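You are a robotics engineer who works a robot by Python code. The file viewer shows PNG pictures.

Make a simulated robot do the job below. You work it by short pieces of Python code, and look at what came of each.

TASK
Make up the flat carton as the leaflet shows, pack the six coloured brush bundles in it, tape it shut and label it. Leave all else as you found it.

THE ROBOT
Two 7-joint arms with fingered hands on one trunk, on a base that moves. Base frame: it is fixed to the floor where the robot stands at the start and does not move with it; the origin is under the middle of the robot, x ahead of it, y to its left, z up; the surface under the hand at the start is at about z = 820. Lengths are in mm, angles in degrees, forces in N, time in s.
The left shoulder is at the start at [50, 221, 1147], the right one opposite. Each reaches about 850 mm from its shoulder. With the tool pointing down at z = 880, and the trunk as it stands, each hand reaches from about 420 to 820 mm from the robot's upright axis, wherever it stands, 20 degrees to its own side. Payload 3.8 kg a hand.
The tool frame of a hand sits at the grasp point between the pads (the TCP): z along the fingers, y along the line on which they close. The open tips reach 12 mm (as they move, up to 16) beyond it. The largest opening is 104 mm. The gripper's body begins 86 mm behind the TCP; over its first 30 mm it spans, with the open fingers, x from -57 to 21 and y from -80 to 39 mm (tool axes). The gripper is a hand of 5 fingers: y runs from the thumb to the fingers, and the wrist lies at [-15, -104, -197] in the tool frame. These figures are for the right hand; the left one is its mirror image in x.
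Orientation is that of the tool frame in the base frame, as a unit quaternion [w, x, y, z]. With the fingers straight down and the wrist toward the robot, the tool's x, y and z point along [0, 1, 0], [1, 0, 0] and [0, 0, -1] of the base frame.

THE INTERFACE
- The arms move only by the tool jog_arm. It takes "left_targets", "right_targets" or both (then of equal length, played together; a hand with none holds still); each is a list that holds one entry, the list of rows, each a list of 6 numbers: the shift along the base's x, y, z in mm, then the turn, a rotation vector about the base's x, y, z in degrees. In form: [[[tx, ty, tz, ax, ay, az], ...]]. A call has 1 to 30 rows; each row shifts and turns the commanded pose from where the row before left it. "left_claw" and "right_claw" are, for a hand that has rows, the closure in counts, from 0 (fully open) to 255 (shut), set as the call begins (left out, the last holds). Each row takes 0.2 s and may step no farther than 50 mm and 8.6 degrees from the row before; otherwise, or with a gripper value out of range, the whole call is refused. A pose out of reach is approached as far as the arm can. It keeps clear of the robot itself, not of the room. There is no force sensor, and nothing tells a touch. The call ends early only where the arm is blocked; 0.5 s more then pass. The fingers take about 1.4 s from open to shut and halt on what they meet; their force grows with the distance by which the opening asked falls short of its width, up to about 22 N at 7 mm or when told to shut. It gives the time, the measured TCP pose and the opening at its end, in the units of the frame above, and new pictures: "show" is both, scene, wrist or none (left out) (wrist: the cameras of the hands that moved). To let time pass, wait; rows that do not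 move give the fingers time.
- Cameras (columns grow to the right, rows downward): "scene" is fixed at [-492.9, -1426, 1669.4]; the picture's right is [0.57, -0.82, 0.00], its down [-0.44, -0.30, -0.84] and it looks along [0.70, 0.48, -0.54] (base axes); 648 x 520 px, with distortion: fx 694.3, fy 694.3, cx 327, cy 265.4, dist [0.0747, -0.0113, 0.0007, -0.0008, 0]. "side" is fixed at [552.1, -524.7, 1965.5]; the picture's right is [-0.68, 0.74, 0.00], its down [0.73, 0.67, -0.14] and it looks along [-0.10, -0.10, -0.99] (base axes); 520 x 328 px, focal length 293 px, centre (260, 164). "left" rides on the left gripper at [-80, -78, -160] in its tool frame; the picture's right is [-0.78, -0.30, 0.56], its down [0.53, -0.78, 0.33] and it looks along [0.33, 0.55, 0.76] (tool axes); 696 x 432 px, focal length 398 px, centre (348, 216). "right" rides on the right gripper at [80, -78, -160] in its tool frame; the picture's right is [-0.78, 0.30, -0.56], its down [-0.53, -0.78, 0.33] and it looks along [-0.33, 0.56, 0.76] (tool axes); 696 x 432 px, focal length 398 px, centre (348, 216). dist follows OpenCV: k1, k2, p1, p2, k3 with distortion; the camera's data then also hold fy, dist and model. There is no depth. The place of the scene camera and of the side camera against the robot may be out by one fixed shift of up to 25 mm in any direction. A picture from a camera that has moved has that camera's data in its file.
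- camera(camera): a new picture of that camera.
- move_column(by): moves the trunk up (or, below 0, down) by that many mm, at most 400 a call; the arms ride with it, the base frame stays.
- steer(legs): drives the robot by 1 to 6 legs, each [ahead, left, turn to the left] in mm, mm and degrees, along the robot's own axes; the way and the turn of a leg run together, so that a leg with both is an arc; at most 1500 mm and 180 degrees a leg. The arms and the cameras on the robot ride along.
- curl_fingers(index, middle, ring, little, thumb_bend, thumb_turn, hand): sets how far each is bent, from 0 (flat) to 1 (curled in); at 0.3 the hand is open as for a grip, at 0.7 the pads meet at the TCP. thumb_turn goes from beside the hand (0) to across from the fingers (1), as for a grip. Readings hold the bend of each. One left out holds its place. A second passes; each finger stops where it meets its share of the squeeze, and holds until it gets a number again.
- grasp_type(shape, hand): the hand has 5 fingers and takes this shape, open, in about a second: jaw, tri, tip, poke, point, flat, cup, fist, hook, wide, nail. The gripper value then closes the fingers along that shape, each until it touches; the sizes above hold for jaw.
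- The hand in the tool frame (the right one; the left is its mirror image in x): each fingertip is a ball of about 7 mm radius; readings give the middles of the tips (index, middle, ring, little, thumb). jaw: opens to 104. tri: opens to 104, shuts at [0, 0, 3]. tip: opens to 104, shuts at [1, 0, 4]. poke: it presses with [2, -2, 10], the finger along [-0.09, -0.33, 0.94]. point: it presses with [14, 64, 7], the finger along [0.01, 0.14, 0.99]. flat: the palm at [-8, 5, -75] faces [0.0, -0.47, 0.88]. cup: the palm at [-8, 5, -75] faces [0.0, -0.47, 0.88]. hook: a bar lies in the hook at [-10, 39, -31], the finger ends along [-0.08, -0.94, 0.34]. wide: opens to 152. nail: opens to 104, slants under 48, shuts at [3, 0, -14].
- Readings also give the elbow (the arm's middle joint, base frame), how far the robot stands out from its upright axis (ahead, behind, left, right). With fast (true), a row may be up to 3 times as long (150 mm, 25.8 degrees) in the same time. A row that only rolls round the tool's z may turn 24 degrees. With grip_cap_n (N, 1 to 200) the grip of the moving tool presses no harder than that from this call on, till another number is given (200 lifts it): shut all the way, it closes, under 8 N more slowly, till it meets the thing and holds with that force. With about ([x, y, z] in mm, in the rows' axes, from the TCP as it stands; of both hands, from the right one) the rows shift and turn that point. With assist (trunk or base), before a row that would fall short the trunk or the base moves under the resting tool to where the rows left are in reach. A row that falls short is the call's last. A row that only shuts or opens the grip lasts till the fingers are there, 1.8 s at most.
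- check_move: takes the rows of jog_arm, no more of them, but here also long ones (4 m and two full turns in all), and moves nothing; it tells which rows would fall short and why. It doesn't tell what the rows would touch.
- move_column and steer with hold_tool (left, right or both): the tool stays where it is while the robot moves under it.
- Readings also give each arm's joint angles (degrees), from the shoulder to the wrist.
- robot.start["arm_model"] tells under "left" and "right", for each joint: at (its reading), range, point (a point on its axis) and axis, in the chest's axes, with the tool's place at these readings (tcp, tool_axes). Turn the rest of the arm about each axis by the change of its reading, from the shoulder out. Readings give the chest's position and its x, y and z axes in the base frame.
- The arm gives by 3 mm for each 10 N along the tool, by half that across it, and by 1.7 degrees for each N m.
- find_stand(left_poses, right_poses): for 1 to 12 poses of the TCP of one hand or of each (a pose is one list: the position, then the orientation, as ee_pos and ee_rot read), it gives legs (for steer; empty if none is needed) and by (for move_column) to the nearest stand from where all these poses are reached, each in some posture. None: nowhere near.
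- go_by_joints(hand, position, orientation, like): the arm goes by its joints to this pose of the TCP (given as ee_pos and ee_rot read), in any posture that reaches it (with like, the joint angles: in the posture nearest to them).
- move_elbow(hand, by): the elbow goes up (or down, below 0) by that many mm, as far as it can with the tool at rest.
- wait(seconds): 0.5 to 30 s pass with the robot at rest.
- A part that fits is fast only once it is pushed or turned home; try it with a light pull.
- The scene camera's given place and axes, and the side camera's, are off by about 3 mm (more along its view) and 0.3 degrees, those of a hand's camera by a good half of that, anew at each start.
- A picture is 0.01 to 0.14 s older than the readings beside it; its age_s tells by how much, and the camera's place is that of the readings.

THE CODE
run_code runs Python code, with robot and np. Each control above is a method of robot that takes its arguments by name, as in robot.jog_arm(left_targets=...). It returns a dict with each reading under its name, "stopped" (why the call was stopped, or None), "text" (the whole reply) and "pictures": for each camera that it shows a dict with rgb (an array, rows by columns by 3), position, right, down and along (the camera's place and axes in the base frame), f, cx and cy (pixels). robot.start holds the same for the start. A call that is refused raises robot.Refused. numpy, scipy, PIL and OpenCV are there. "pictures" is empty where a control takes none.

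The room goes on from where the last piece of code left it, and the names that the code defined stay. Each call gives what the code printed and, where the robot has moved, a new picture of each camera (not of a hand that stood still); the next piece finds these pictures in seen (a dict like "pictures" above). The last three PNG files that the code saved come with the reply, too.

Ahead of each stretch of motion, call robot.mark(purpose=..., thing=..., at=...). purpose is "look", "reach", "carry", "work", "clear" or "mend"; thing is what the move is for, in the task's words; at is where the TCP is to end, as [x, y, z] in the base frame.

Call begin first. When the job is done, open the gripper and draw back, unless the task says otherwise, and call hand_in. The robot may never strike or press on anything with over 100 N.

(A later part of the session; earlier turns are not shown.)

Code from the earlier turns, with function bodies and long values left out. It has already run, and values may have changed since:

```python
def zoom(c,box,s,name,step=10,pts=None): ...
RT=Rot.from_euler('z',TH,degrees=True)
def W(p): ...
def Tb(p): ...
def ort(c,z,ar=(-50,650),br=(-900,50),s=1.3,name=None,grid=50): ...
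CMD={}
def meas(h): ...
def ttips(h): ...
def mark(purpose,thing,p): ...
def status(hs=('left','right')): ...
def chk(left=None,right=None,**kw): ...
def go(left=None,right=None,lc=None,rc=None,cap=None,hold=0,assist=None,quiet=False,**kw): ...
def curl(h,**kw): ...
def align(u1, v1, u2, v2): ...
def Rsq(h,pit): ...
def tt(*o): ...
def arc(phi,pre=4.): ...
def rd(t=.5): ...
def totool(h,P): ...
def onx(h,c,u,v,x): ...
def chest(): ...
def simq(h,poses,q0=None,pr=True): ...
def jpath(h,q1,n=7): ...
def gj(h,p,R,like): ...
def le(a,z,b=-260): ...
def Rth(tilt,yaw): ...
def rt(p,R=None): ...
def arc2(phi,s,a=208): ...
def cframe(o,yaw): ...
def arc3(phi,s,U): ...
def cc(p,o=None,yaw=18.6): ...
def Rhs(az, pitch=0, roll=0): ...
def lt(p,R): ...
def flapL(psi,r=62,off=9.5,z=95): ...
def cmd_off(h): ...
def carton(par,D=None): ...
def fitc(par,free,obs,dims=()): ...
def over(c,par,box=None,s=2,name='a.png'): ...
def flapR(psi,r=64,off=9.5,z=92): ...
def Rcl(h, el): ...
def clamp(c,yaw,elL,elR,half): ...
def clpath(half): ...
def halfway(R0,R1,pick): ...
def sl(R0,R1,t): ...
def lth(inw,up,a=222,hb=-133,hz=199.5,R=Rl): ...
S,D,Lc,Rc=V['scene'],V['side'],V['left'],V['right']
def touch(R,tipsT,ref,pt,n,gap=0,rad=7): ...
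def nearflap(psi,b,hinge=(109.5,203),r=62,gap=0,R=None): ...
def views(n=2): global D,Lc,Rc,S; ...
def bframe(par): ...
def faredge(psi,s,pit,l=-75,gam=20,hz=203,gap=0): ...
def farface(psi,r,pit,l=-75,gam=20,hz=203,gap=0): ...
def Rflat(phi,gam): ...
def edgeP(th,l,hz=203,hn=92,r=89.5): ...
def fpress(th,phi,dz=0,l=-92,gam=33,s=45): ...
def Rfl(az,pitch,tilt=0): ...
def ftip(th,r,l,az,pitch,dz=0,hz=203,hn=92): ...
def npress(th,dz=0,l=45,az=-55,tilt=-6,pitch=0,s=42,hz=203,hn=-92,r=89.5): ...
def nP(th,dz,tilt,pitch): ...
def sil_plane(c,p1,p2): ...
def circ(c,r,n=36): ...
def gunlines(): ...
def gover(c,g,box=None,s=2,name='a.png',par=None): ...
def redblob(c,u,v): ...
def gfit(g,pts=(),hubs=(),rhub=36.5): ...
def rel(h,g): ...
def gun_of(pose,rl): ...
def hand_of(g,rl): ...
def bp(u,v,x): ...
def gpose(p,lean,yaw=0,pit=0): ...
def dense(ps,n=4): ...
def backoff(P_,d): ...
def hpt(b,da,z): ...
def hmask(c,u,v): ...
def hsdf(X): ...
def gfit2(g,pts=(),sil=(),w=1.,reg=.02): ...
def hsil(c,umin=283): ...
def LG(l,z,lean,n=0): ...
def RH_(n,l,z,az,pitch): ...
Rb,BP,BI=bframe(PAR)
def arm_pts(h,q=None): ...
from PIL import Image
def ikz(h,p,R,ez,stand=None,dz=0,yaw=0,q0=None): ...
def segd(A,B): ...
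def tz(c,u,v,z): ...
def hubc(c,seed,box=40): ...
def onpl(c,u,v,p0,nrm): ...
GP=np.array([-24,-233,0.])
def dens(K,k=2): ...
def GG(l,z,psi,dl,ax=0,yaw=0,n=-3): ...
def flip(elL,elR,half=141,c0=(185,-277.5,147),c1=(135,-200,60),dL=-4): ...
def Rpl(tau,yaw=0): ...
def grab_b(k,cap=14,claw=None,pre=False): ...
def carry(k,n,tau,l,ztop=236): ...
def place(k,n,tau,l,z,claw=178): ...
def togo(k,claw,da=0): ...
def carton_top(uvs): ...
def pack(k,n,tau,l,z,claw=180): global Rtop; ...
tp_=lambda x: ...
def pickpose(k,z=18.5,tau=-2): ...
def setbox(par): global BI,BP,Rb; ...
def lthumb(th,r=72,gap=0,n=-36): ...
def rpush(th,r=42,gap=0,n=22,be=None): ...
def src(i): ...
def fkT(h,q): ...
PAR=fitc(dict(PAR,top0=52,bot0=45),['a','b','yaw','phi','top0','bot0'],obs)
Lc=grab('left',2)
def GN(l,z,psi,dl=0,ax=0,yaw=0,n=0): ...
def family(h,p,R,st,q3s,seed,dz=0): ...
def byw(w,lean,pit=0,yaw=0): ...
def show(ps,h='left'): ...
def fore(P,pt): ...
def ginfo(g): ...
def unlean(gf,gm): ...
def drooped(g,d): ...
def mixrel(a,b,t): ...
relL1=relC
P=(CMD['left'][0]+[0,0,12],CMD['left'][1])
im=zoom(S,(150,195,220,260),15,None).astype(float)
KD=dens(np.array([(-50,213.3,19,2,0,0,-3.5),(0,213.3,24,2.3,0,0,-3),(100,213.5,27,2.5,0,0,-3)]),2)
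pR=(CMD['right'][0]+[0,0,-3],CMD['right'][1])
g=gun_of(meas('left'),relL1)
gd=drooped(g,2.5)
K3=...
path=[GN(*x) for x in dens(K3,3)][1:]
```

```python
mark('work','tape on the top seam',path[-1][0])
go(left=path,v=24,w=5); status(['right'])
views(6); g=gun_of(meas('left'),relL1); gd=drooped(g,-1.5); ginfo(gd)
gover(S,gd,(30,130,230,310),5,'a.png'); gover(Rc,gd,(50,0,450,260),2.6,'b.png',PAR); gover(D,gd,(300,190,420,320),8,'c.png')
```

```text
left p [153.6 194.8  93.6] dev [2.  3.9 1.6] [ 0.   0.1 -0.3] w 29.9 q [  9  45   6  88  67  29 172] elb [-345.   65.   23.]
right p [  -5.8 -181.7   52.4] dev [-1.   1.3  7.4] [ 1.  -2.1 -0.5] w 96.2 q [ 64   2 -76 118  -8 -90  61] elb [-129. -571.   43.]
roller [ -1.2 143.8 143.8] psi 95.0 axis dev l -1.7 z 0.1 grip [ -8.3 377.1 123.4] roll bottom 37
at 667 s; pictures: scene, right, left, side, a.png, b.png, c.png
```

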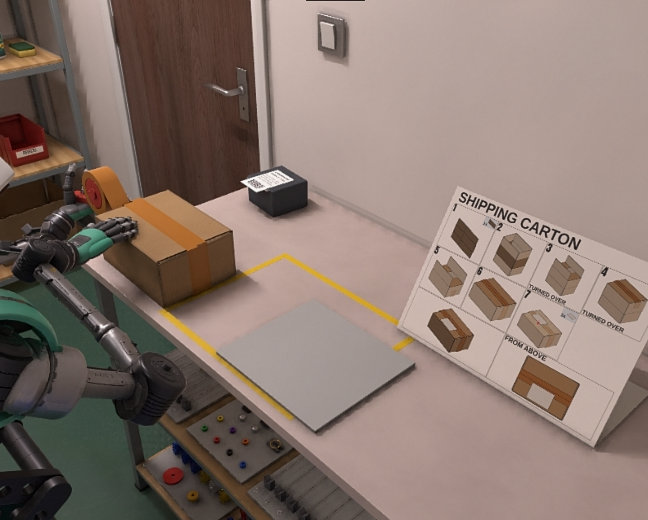

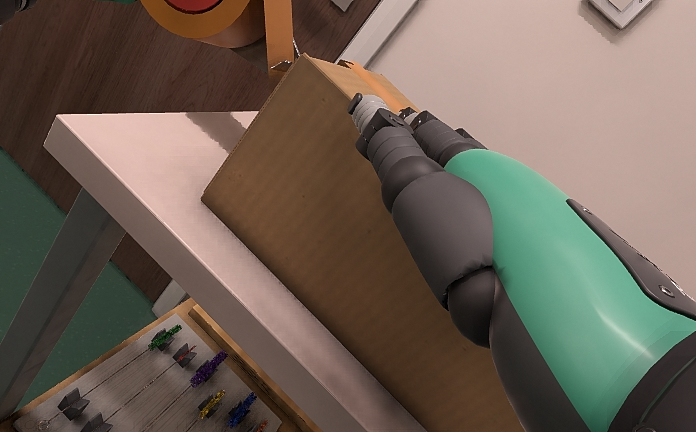

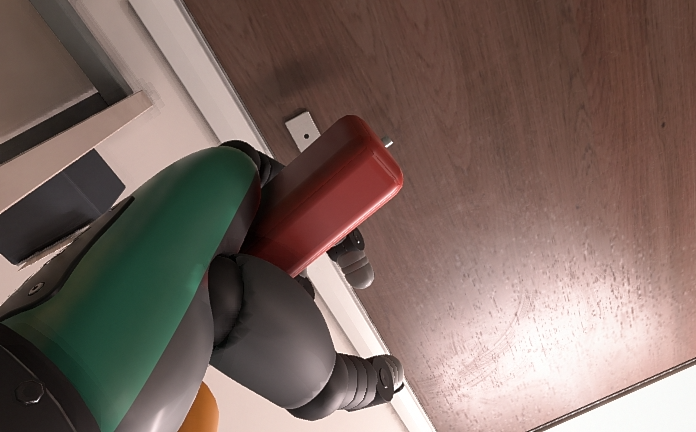

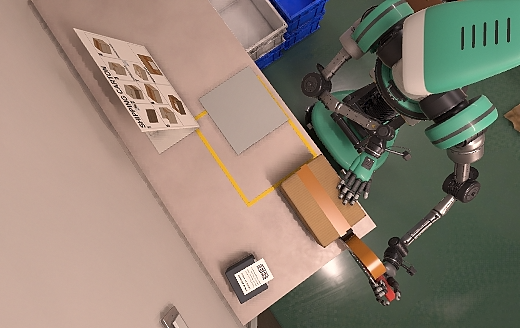

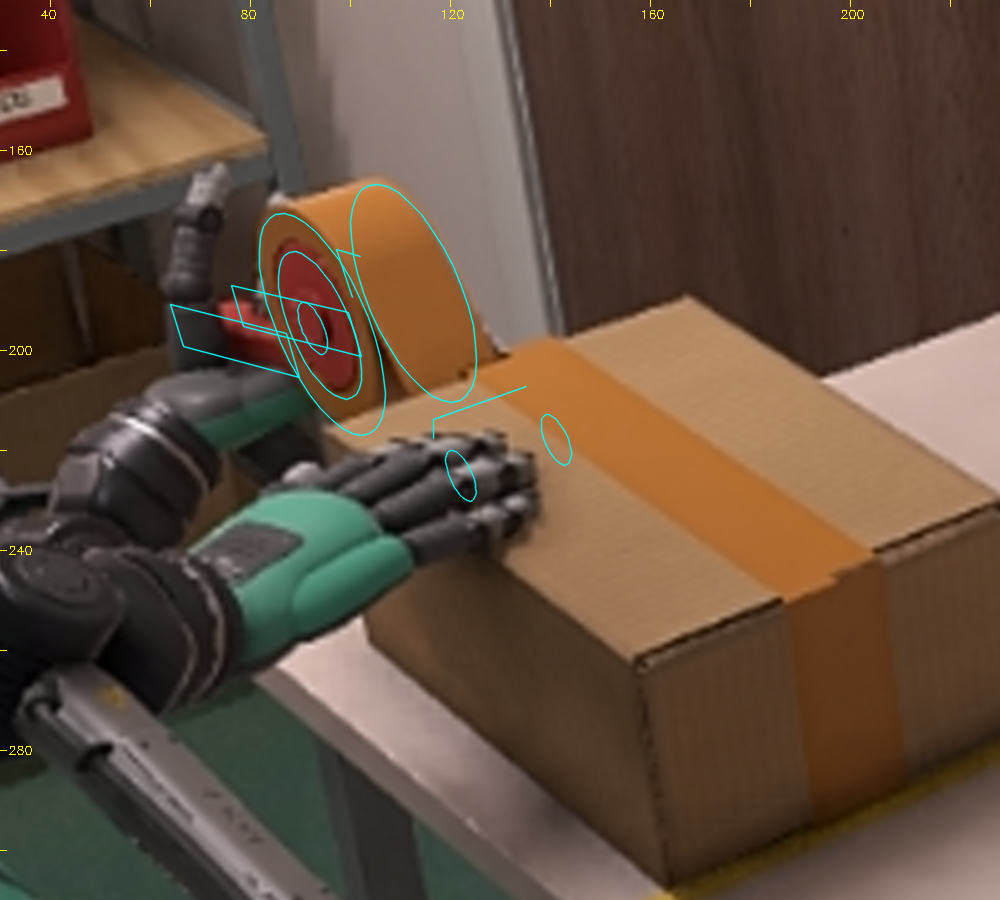

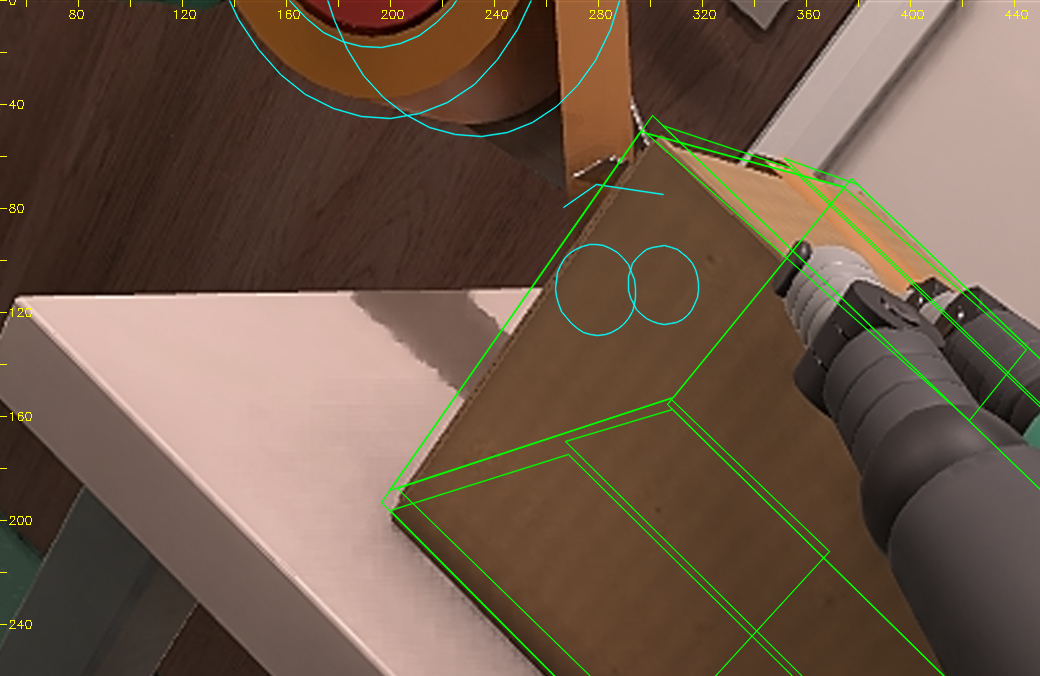

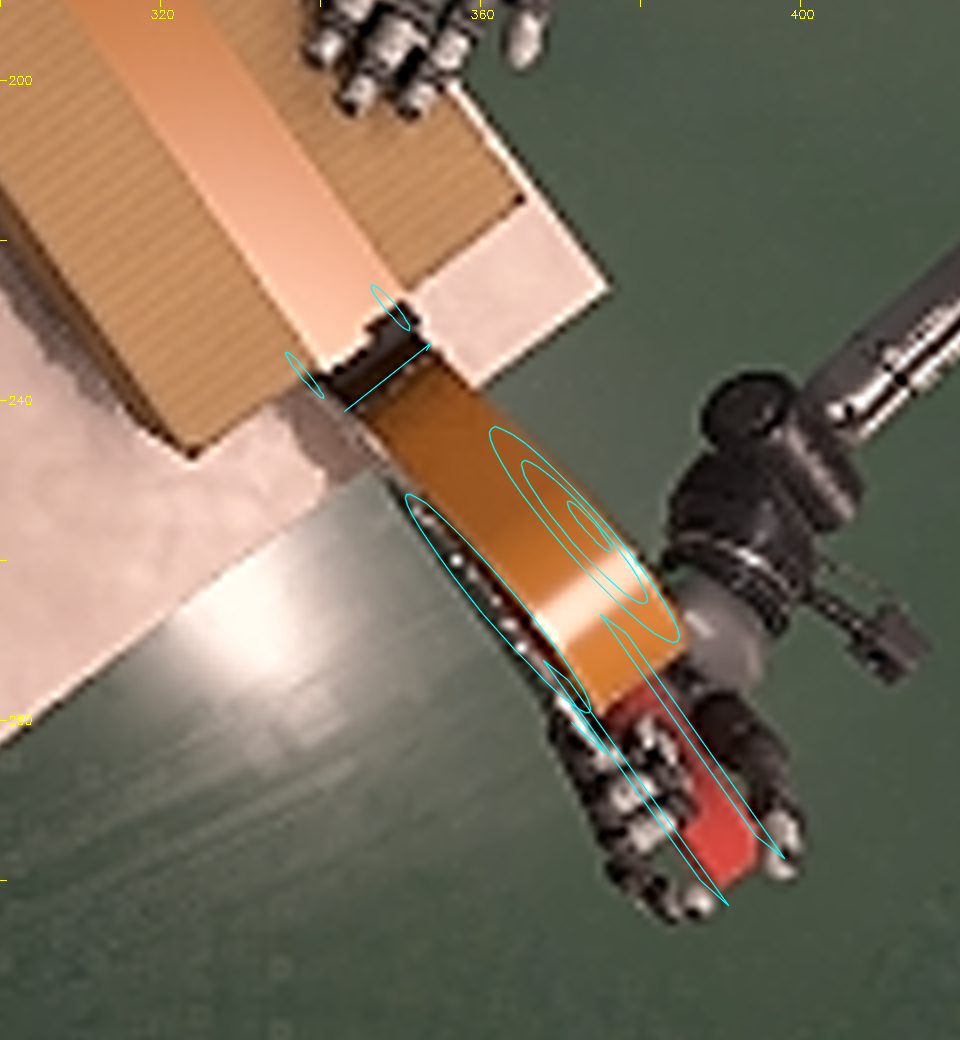

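```python
K4=np.array([(143.3,151,97,.7,3.5,2,-2),(143.3,136,94,.7,3.2,2,-2),(143,122,88,.5,3,2,-2),(142,123,70,0,1,2,-2),(140.5,127,50,0,0,1,-2),(138.3,130,32,.3,0,1,-2)])
print(GN(*K4[0])[0]-CMD['left'][0])
path=[GN(*x) for x in dens(K4,3)][1:]
show(path[2::3]); chk(left=path,v=26,w=5.5)
mark('work','tape on the top seam',path[-1][0])
go(left=path[:6],v=14,w=4)
views(4); g=gun_of(meas('left'),relL1); gd=drooped(g,.5); ginfo(gd); gover(Rc,gd,(50,0,450,260),2.6,'a.png')
go(left=path[6:],v=30,w=6); status(['right'])
views(5); g=gun_of(meas('left'),relL1); gd=drooped(g,-1); ginfo(gd)
gover(S,gd,(50,90,230,290),5,'c.png'); gover(Rc,gd,(100,0,500,260),2.6,'b.png')
```

```text
[ 0.  -1.   1.1]
roller [126. -67.  46.] roll [122.  46.  85.] hand [152. 188.  91.] wr [-25. 117. -25.] cam [ -2. 219. -24.]
roller [126. -67.  33.] roll [122.  42.  82.] hand [152. 183. 103.] wr [-25. 123. -20.] cam [ -3. 225.  -8.]
roller [126. -66.  36.] roll [123.  23. 116.] hand [153. 151. 177.] wr [-25. 131.  44.] cam [ -3. 225.  86.]
roller [126. -66.  40.] roll [125. -10. 146.] hand [158.  88. 247.] wr [-21. 118. 117.] cam [  3. 191. 188.]
roller [126. -68.  42.] roll [126. -47. 161.] hand [159.  14. 287.] wr [-21.  83. 174.] cam [  4. 131. 265.]
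13 rows: every row is in reach
left fingertips at the last pose, as now bent (base frame): [[479.0, -150.0, 1110.0], [451.0, -127.0, 1068.0], [446.0, -136.0, 1056.0], [445.0, -143.0, 1049.0], [439.0, -171.0, 1118.0]]
left p [151.5 184.8 104. ] dev [-0.4  2.2  0.8] [ 0.9 -0.1 -0.3] w 29.9 q [  8  49   3  86  62  32 172] elb [-346.   81.   39.]
roller [ -3.6 143.4 118.7] psi 87.1 axis dev l -1.7 z -0.2 grip [-10.5 377.3 130.5] roll bottom 27
left p [159.5  14.3 293.2] dev [ 0.3 -0.1  5.8] [ 1.4 -0.3 -0.4] w 29.9 q [  7  67  15 109  51  10 143] elb [-339.  125.  121.]
right p [  -5.9 -180.1   50.5] dev [-1.1  2.9  5.5] [ 0.9 -2.1 -0.5] w 96.2 q [ 64   2 -76 118  -8 -90  61] elb [-132. -570.   40.]
roller [ -0.8 149.  131. ] psi 29.3 axis dev l -0.6 z -0.4 grip [ -3.3 263.7 335.2] roll bottom 108
at 671 s; pictures: scene, left, side, a.png, c.png, b.png
```

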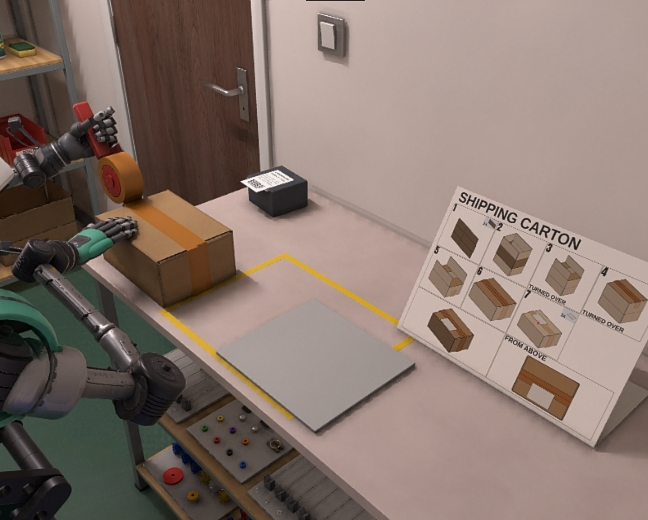

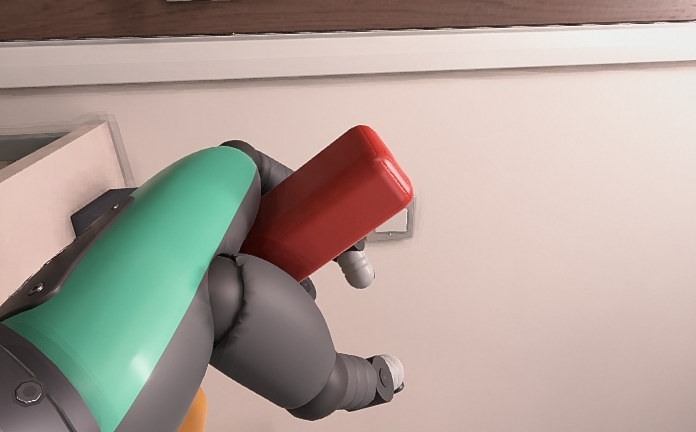

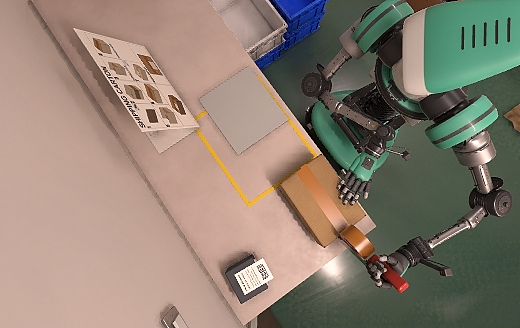

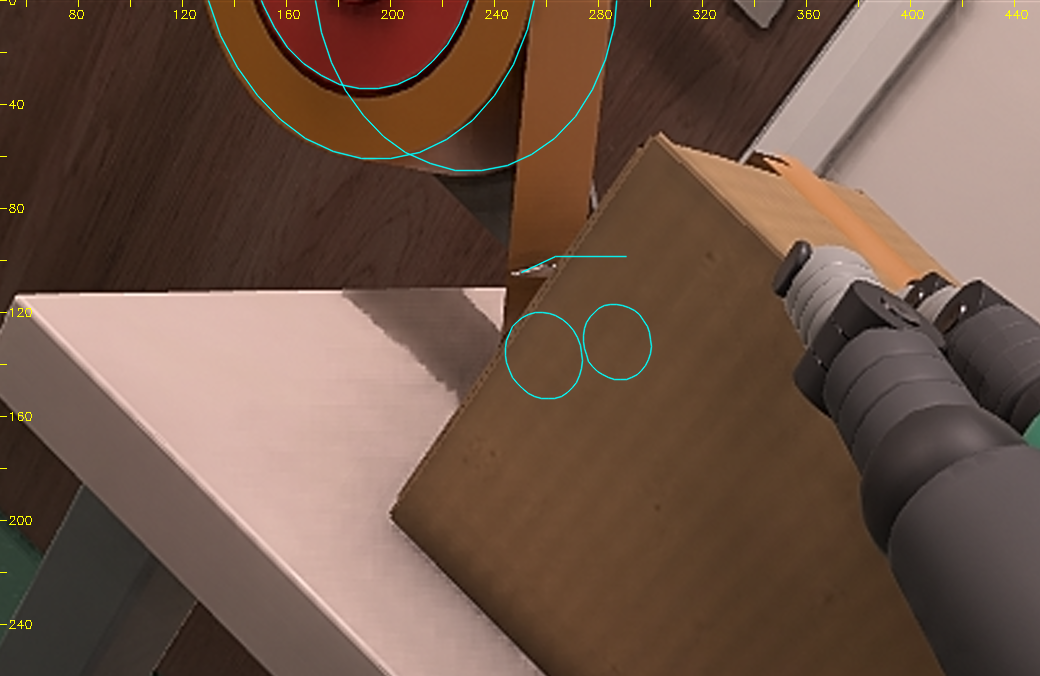

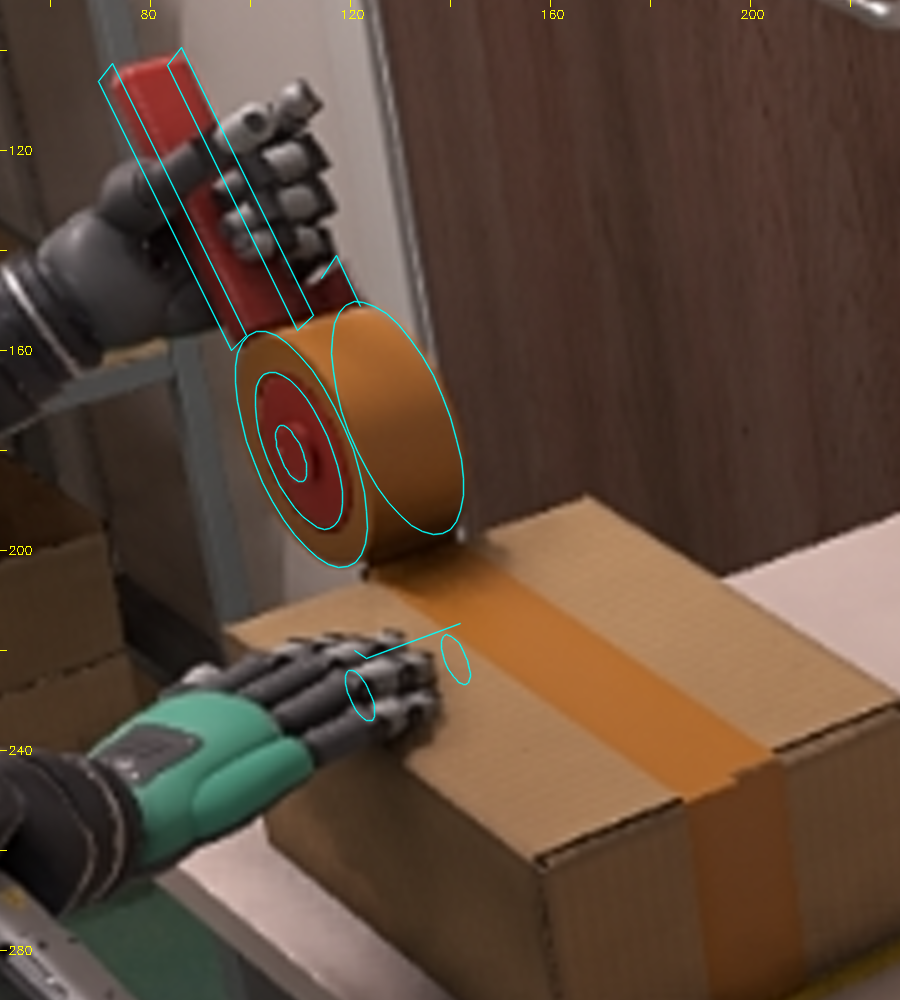

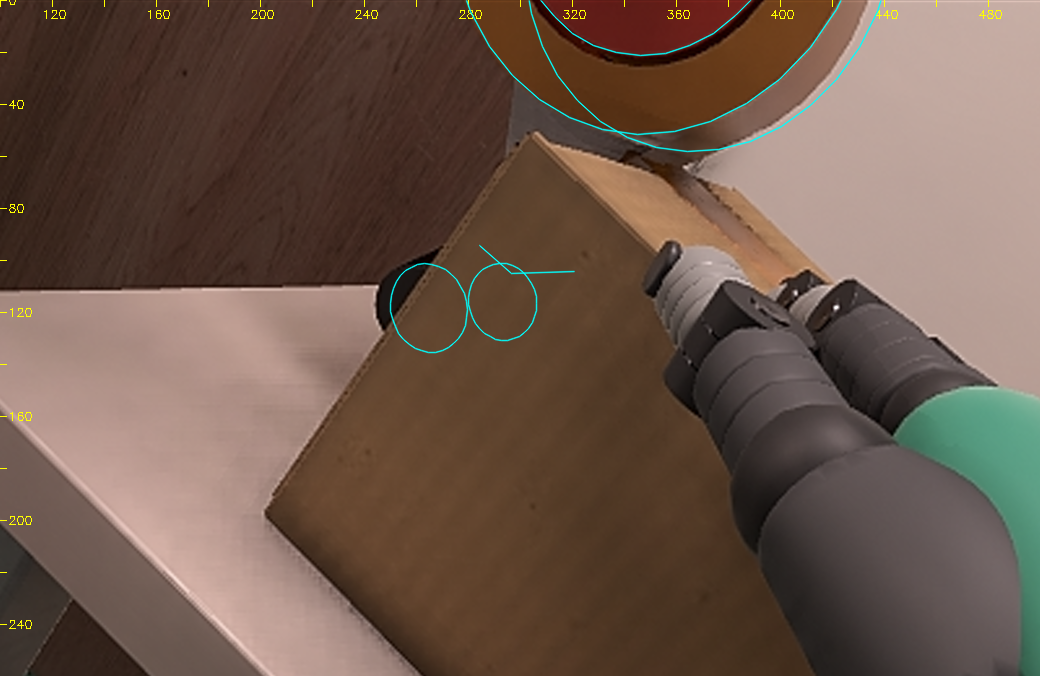

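```python
P=(CMD['left'][0]+Rb.apply([0,38,3]),CMD['left'][1])
mark('clear','tape gun',P[0])
go(left=[P],v=12); status(['right'])
views(6); g=gun_of(meas('left'),relL1); gd=drooped(g,0); ginfo(gd)
zoom(Rc,(130,0,400,200),4,'a.png'); zoom(D,(305,205,400,300),10,'b.png'); gover(S,gd,(60,100,200,240),7,'c.png')
```

```text
left p [159.1  51.5 293.4] dev [-0.1 -1.   3. ] [-0.5 -0.1  0.1] w 29.9 q [  0  72  20 104  51  16 149] elb [-346.  135.  141.]
right p [  -5.5 -181.7   51.8] dev [-0.7  1.3  6.8] [ 1.  -2.  -0.4] w 0.1 q [ 64   2 -76 118  -8 -90  61] elb [-132. -571.   42.]
roller [ -1.5 174.4 135.9] psi 32.2 axis dev l -1.1 z -0.1 grip [ -4.3 299.1 334.2] roll bottom 112
at 672 s; pictures: scene, right, left, side, a.png, b.png, c.png
```

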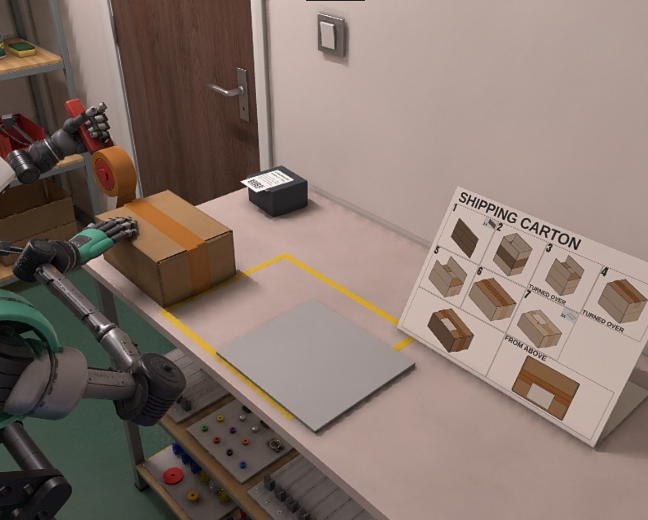

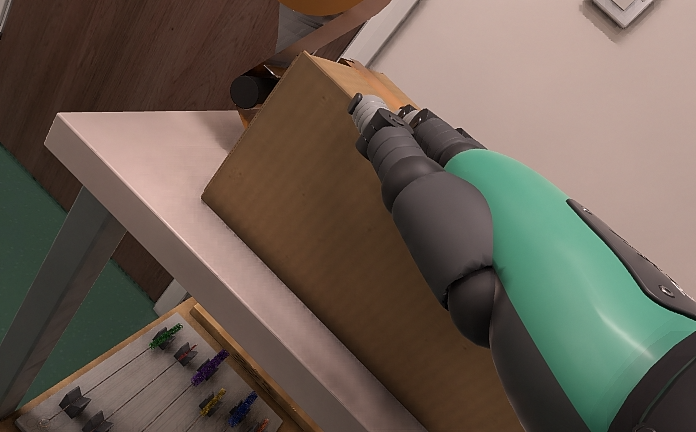

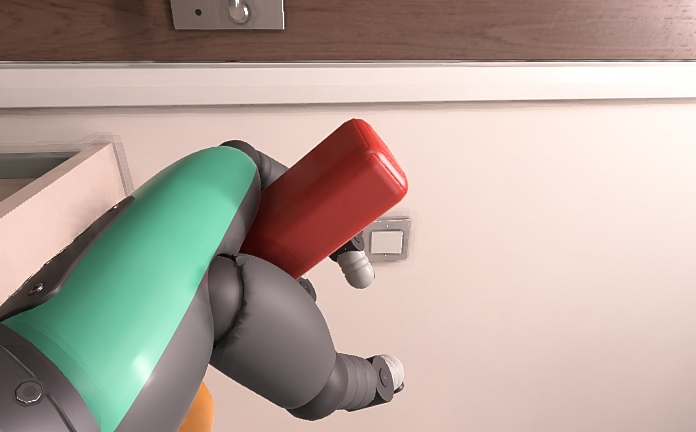

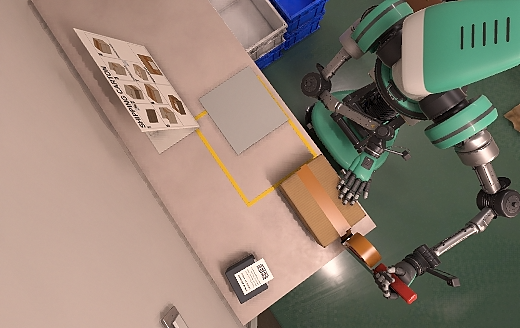

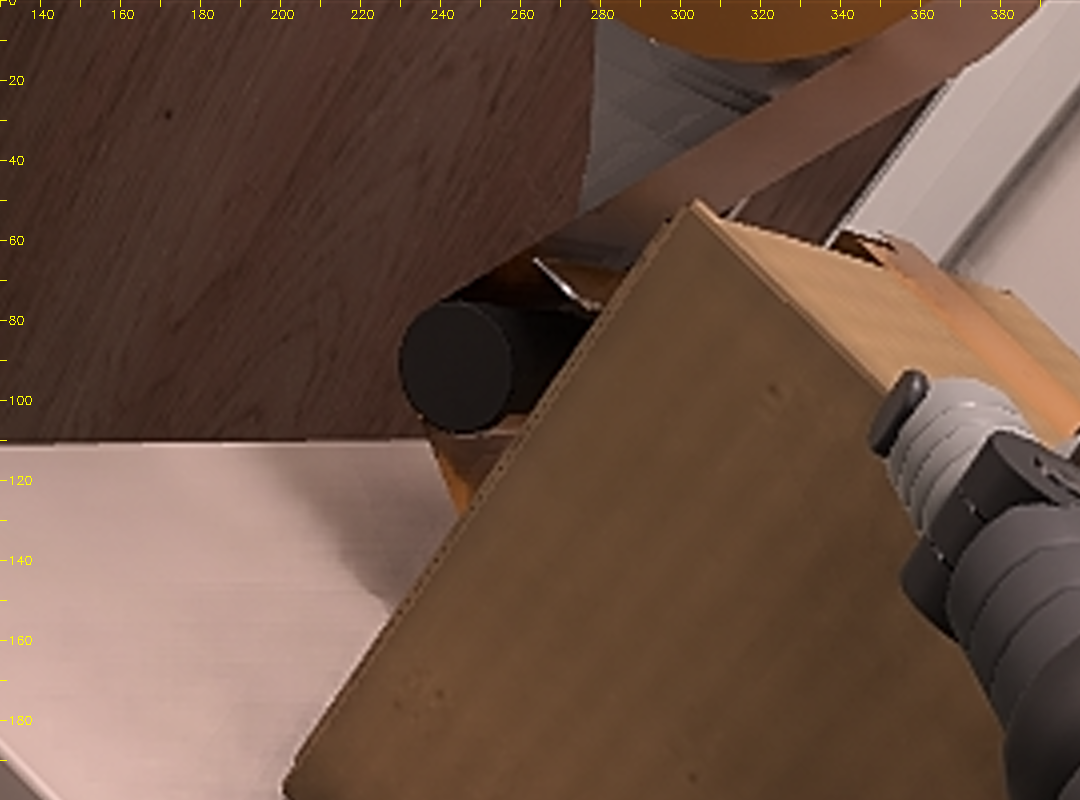

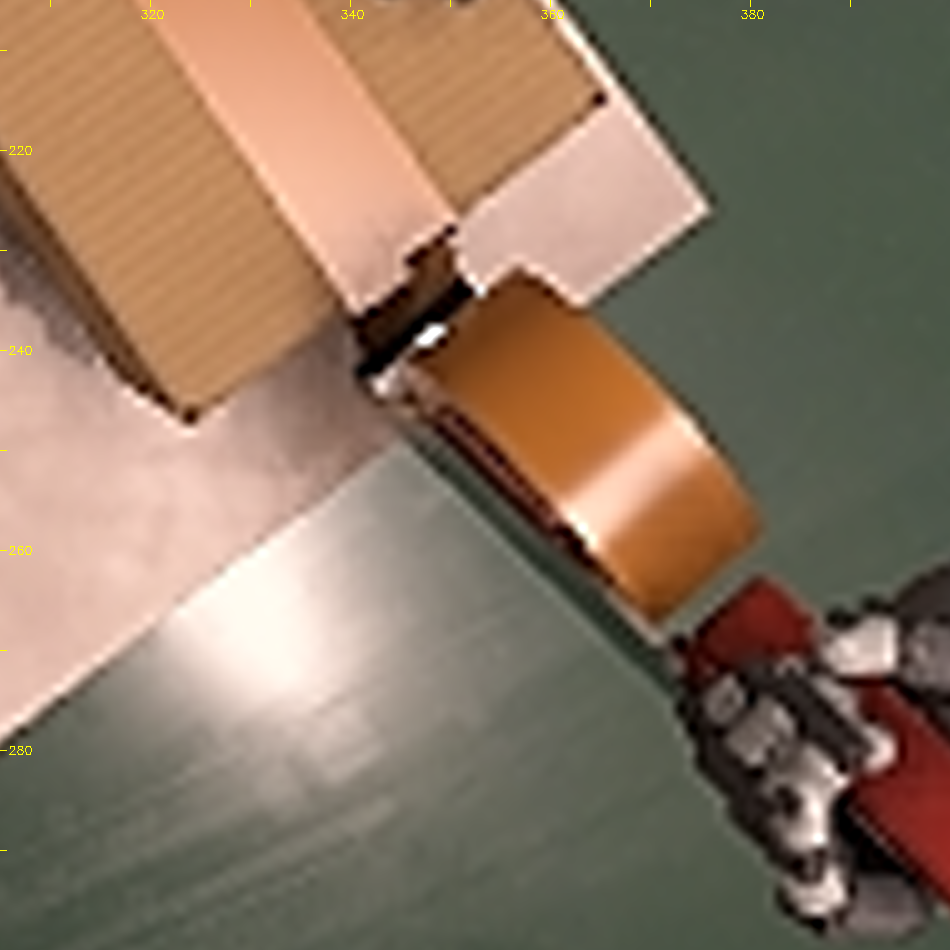

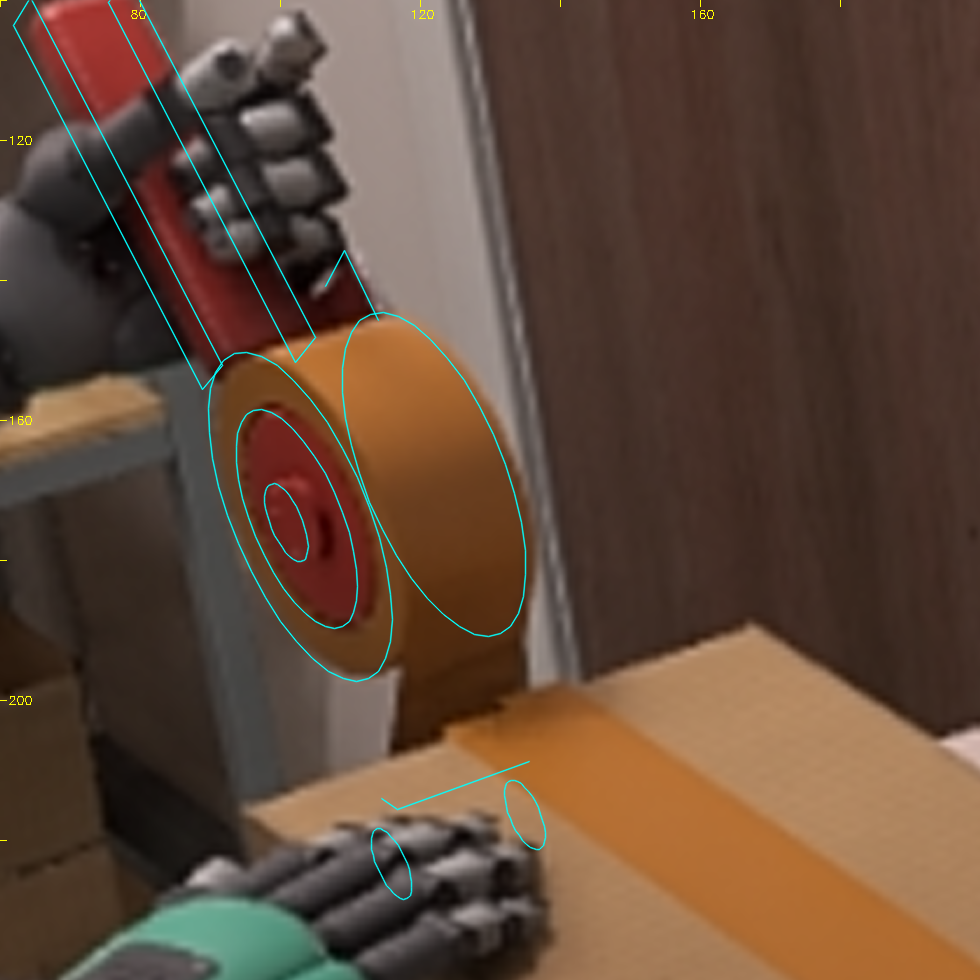

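```python
Rk=Rcl('left',-138); pk=np.array([137.1,-30.6,70.2])
cc=dict(Lc); pm,Rm_=meas('left'); Rw=RT*Rk*Rm_.inv()*RT.inv()
cc['position']=W(pk+(Rk*Rm_.inv()).apply(Tb(Lc['position'])-pm))
for k in('right','down','along'): cc[k]=Rw.apply(Lc[k])
for uv in[(404,183),(481,197),(368,273),(440,304),(325,168),(638,232)]: print(uv,onpl(cc,*uv,[135,-68,60],np.array([0,1.,0])).round(1))
ctR=np.array([(245+14*np.cos(t),91.5+16.2*np.sin(t)) for t in np.linspace(0,6,8)])
ct=hubc(S,(104,174),30)
g12=gfit(gd,pts=[('roller',Rc,243.8,91.7),('btop',Rc,276,76),('broot',Rc,264,64.5),('knob',S,103.3,174.3),('hend',D,410,303),('plate',S,111,136.5)],hubs=[(S,ct)],rhub=35.4)
ginfo(g); ginfo(g12); g13=unlean(g12,g); print(BI(g13[0])-BI(g[0]))
gover(Rc,g12,(130,0,400,200),4,'a.png',PAR); gover(S,g12,(50,85,200,240),6.5,'b.png'); gover(D,g12,(305,205,430,320),8,'c.png')
for uv in[(303.5,51),(308,54),(201,196),(350,59),(340,58.5)]: print(uv,BI(onpl(Rc,*uv,BP(-92 if uv[0]<320 else 0,0,0),np.array([1.,0,0]))).round(1))
```

```text
(404, 183) [114.5 -68.    1.9]
(481, 197) [163.2 -68.    1. ]
(368, 273) [114.3 -68.   60.2]
(440, 304) [162.4 -68.   61.2]
(325, 168) [ 46.8 -68.    2.5]
(638, 232) [232.6 -68.    2.7]
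rms 0.77
roller [ -1.5 174.4 135.9] psi 32.2 axis dev l -1.1 z -0.1 grip [ -4.3 299.1 334.2] roll bottom 112
roller [  2.8 173.5 134.6] psi 34.0 axis dev l 0.5 z 0.2 grip [  4.4 304.4 328.8] roll bottom 110
droop -1.806035539569379
[ 4.3  5.3 -5.4]
(303.5, 51) [-92.  125.4 201.5]
(308, 54) [-92.  122.4 202. ]
(201, 196) [-92.  126.   90.1]
(350, 59) [  0.  132.1 203.2]
(340, 58.5) [  0.  138.4 198.5]
at 672 s; pictures: a.png, b.png, c.png
```

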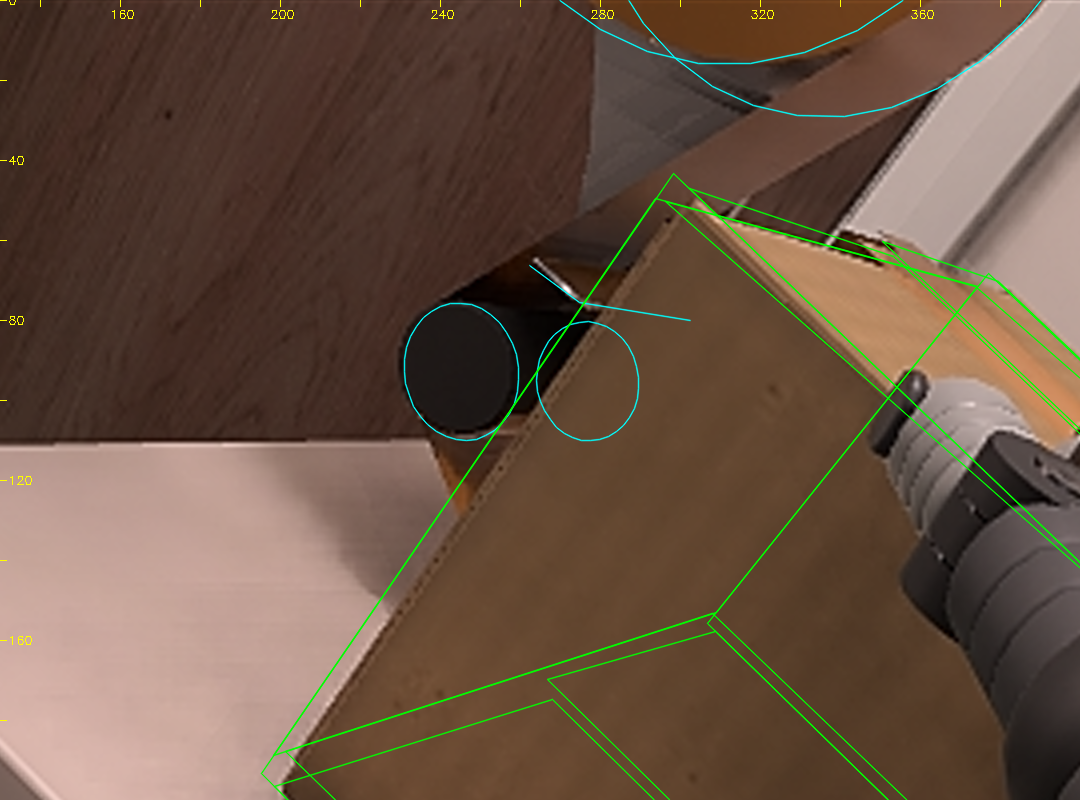

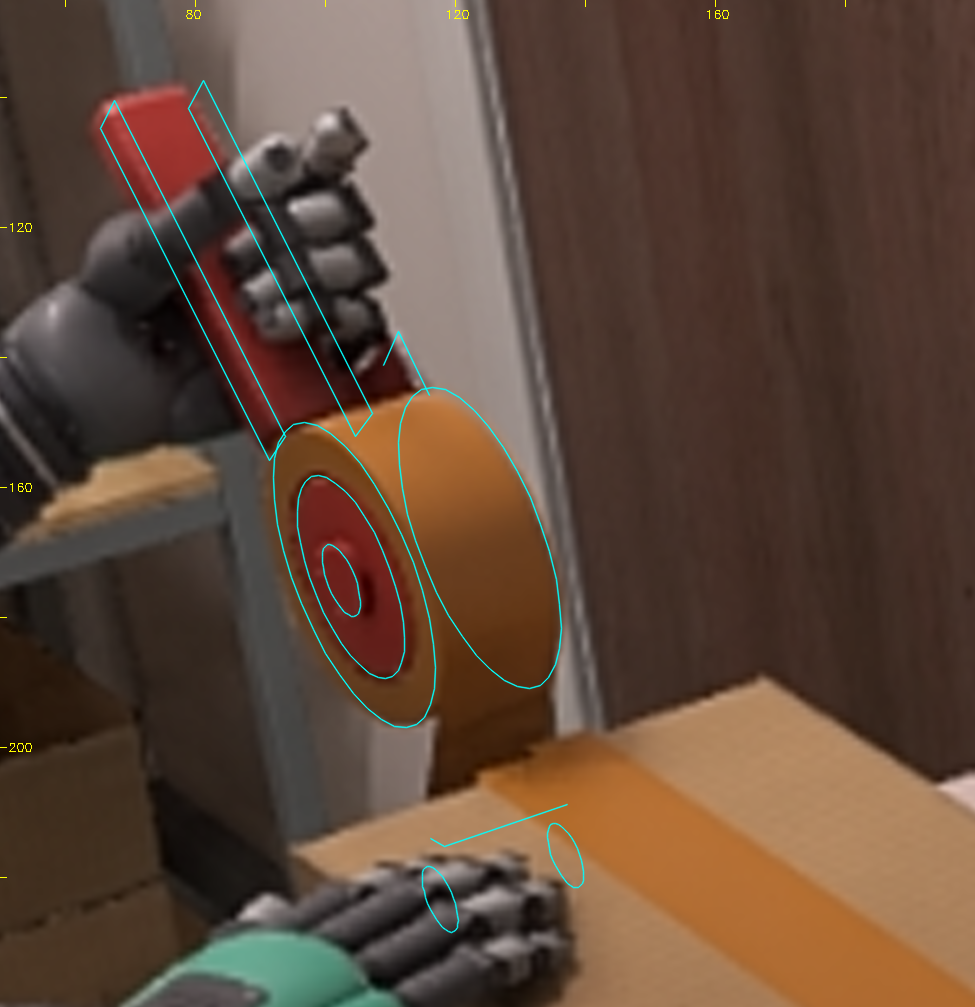

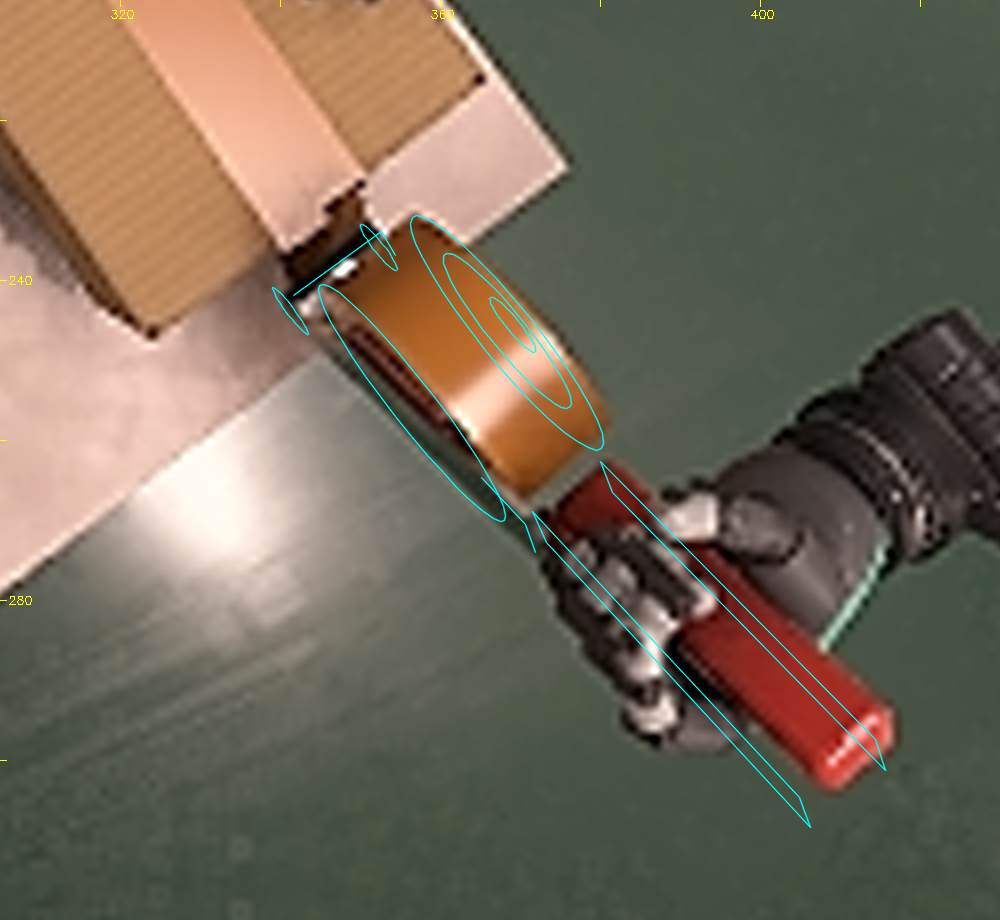

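```python
for nm in('g3','g4','g5'):
    gg=globals()[nm]; u=gg[1].apply(GP); print(nm,gg[0].round(1),'psi %.1f'%np.degrees(np.arctan2(u[1],u[2])))
g12=gfit(gd,pts=[('roller',Rc,243.8,91.7),('btop',Rc,276,76),('broot',Rc,264,64.5),('knob',S,103.3,174.3),('hend',D,409.5,298.3),('plate',S,111,136.5),('hend',S,72.5,101.5)],hubs=[(S,ct)],rhub=35.4)
ginfo(g); ginfo(g12); g13=unlean(g12,g); print(BI(g13[0])-BI(g[0]))
gover(Rc,g12,(130,0,400,200),4,'a.png'); gover(S,g12,(50,85,200,240),6.5,'b.png')
im=zoom(Rc,(215,45,305,145),11,None).astype(float); Image.fromarray(np.clip(im*2,0,255).astype(np.uint8)).save('c.png')
for uv in[(237,108),(246,129),(275,76),(244,91.7)]: print(uv,BI(onpl(Rc,*uv,BP(-25,0,0),np.array([1.,0,0]))).round(1))
```

```text
g3 [ 188.9 -413.9  185. ] psi -64.6
g4 [ 175.7 -127.7  115.7] psi 86.8
g5 [172.2 -79.2 135.5] psi 34.9
rms 1.42
roller [ -1.5 174.4 135.9] psi 32.2 axis dev l -1.1 z -0.1 grip [ -4.3 299.1 334.2] roll bottom 112
roller [  1.9 173.7 135.9] psi 30.8 axis dev l 0.0 z -0.7 grip [ -0.4 293.6 337.1] roll bottom 113
droop 1.374636575068151
[ 3.3 -5.5  2.9]
(237, 108) [-25.  171.3 122.2]
(246, 129) [-25.  155.9 114.9]
(275, 76) [-25.  160.8 161.4]
(244, 91.7) [-25.  173.8 135.8]
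at 672 s; pictures: a.png, b.png, c.png
```

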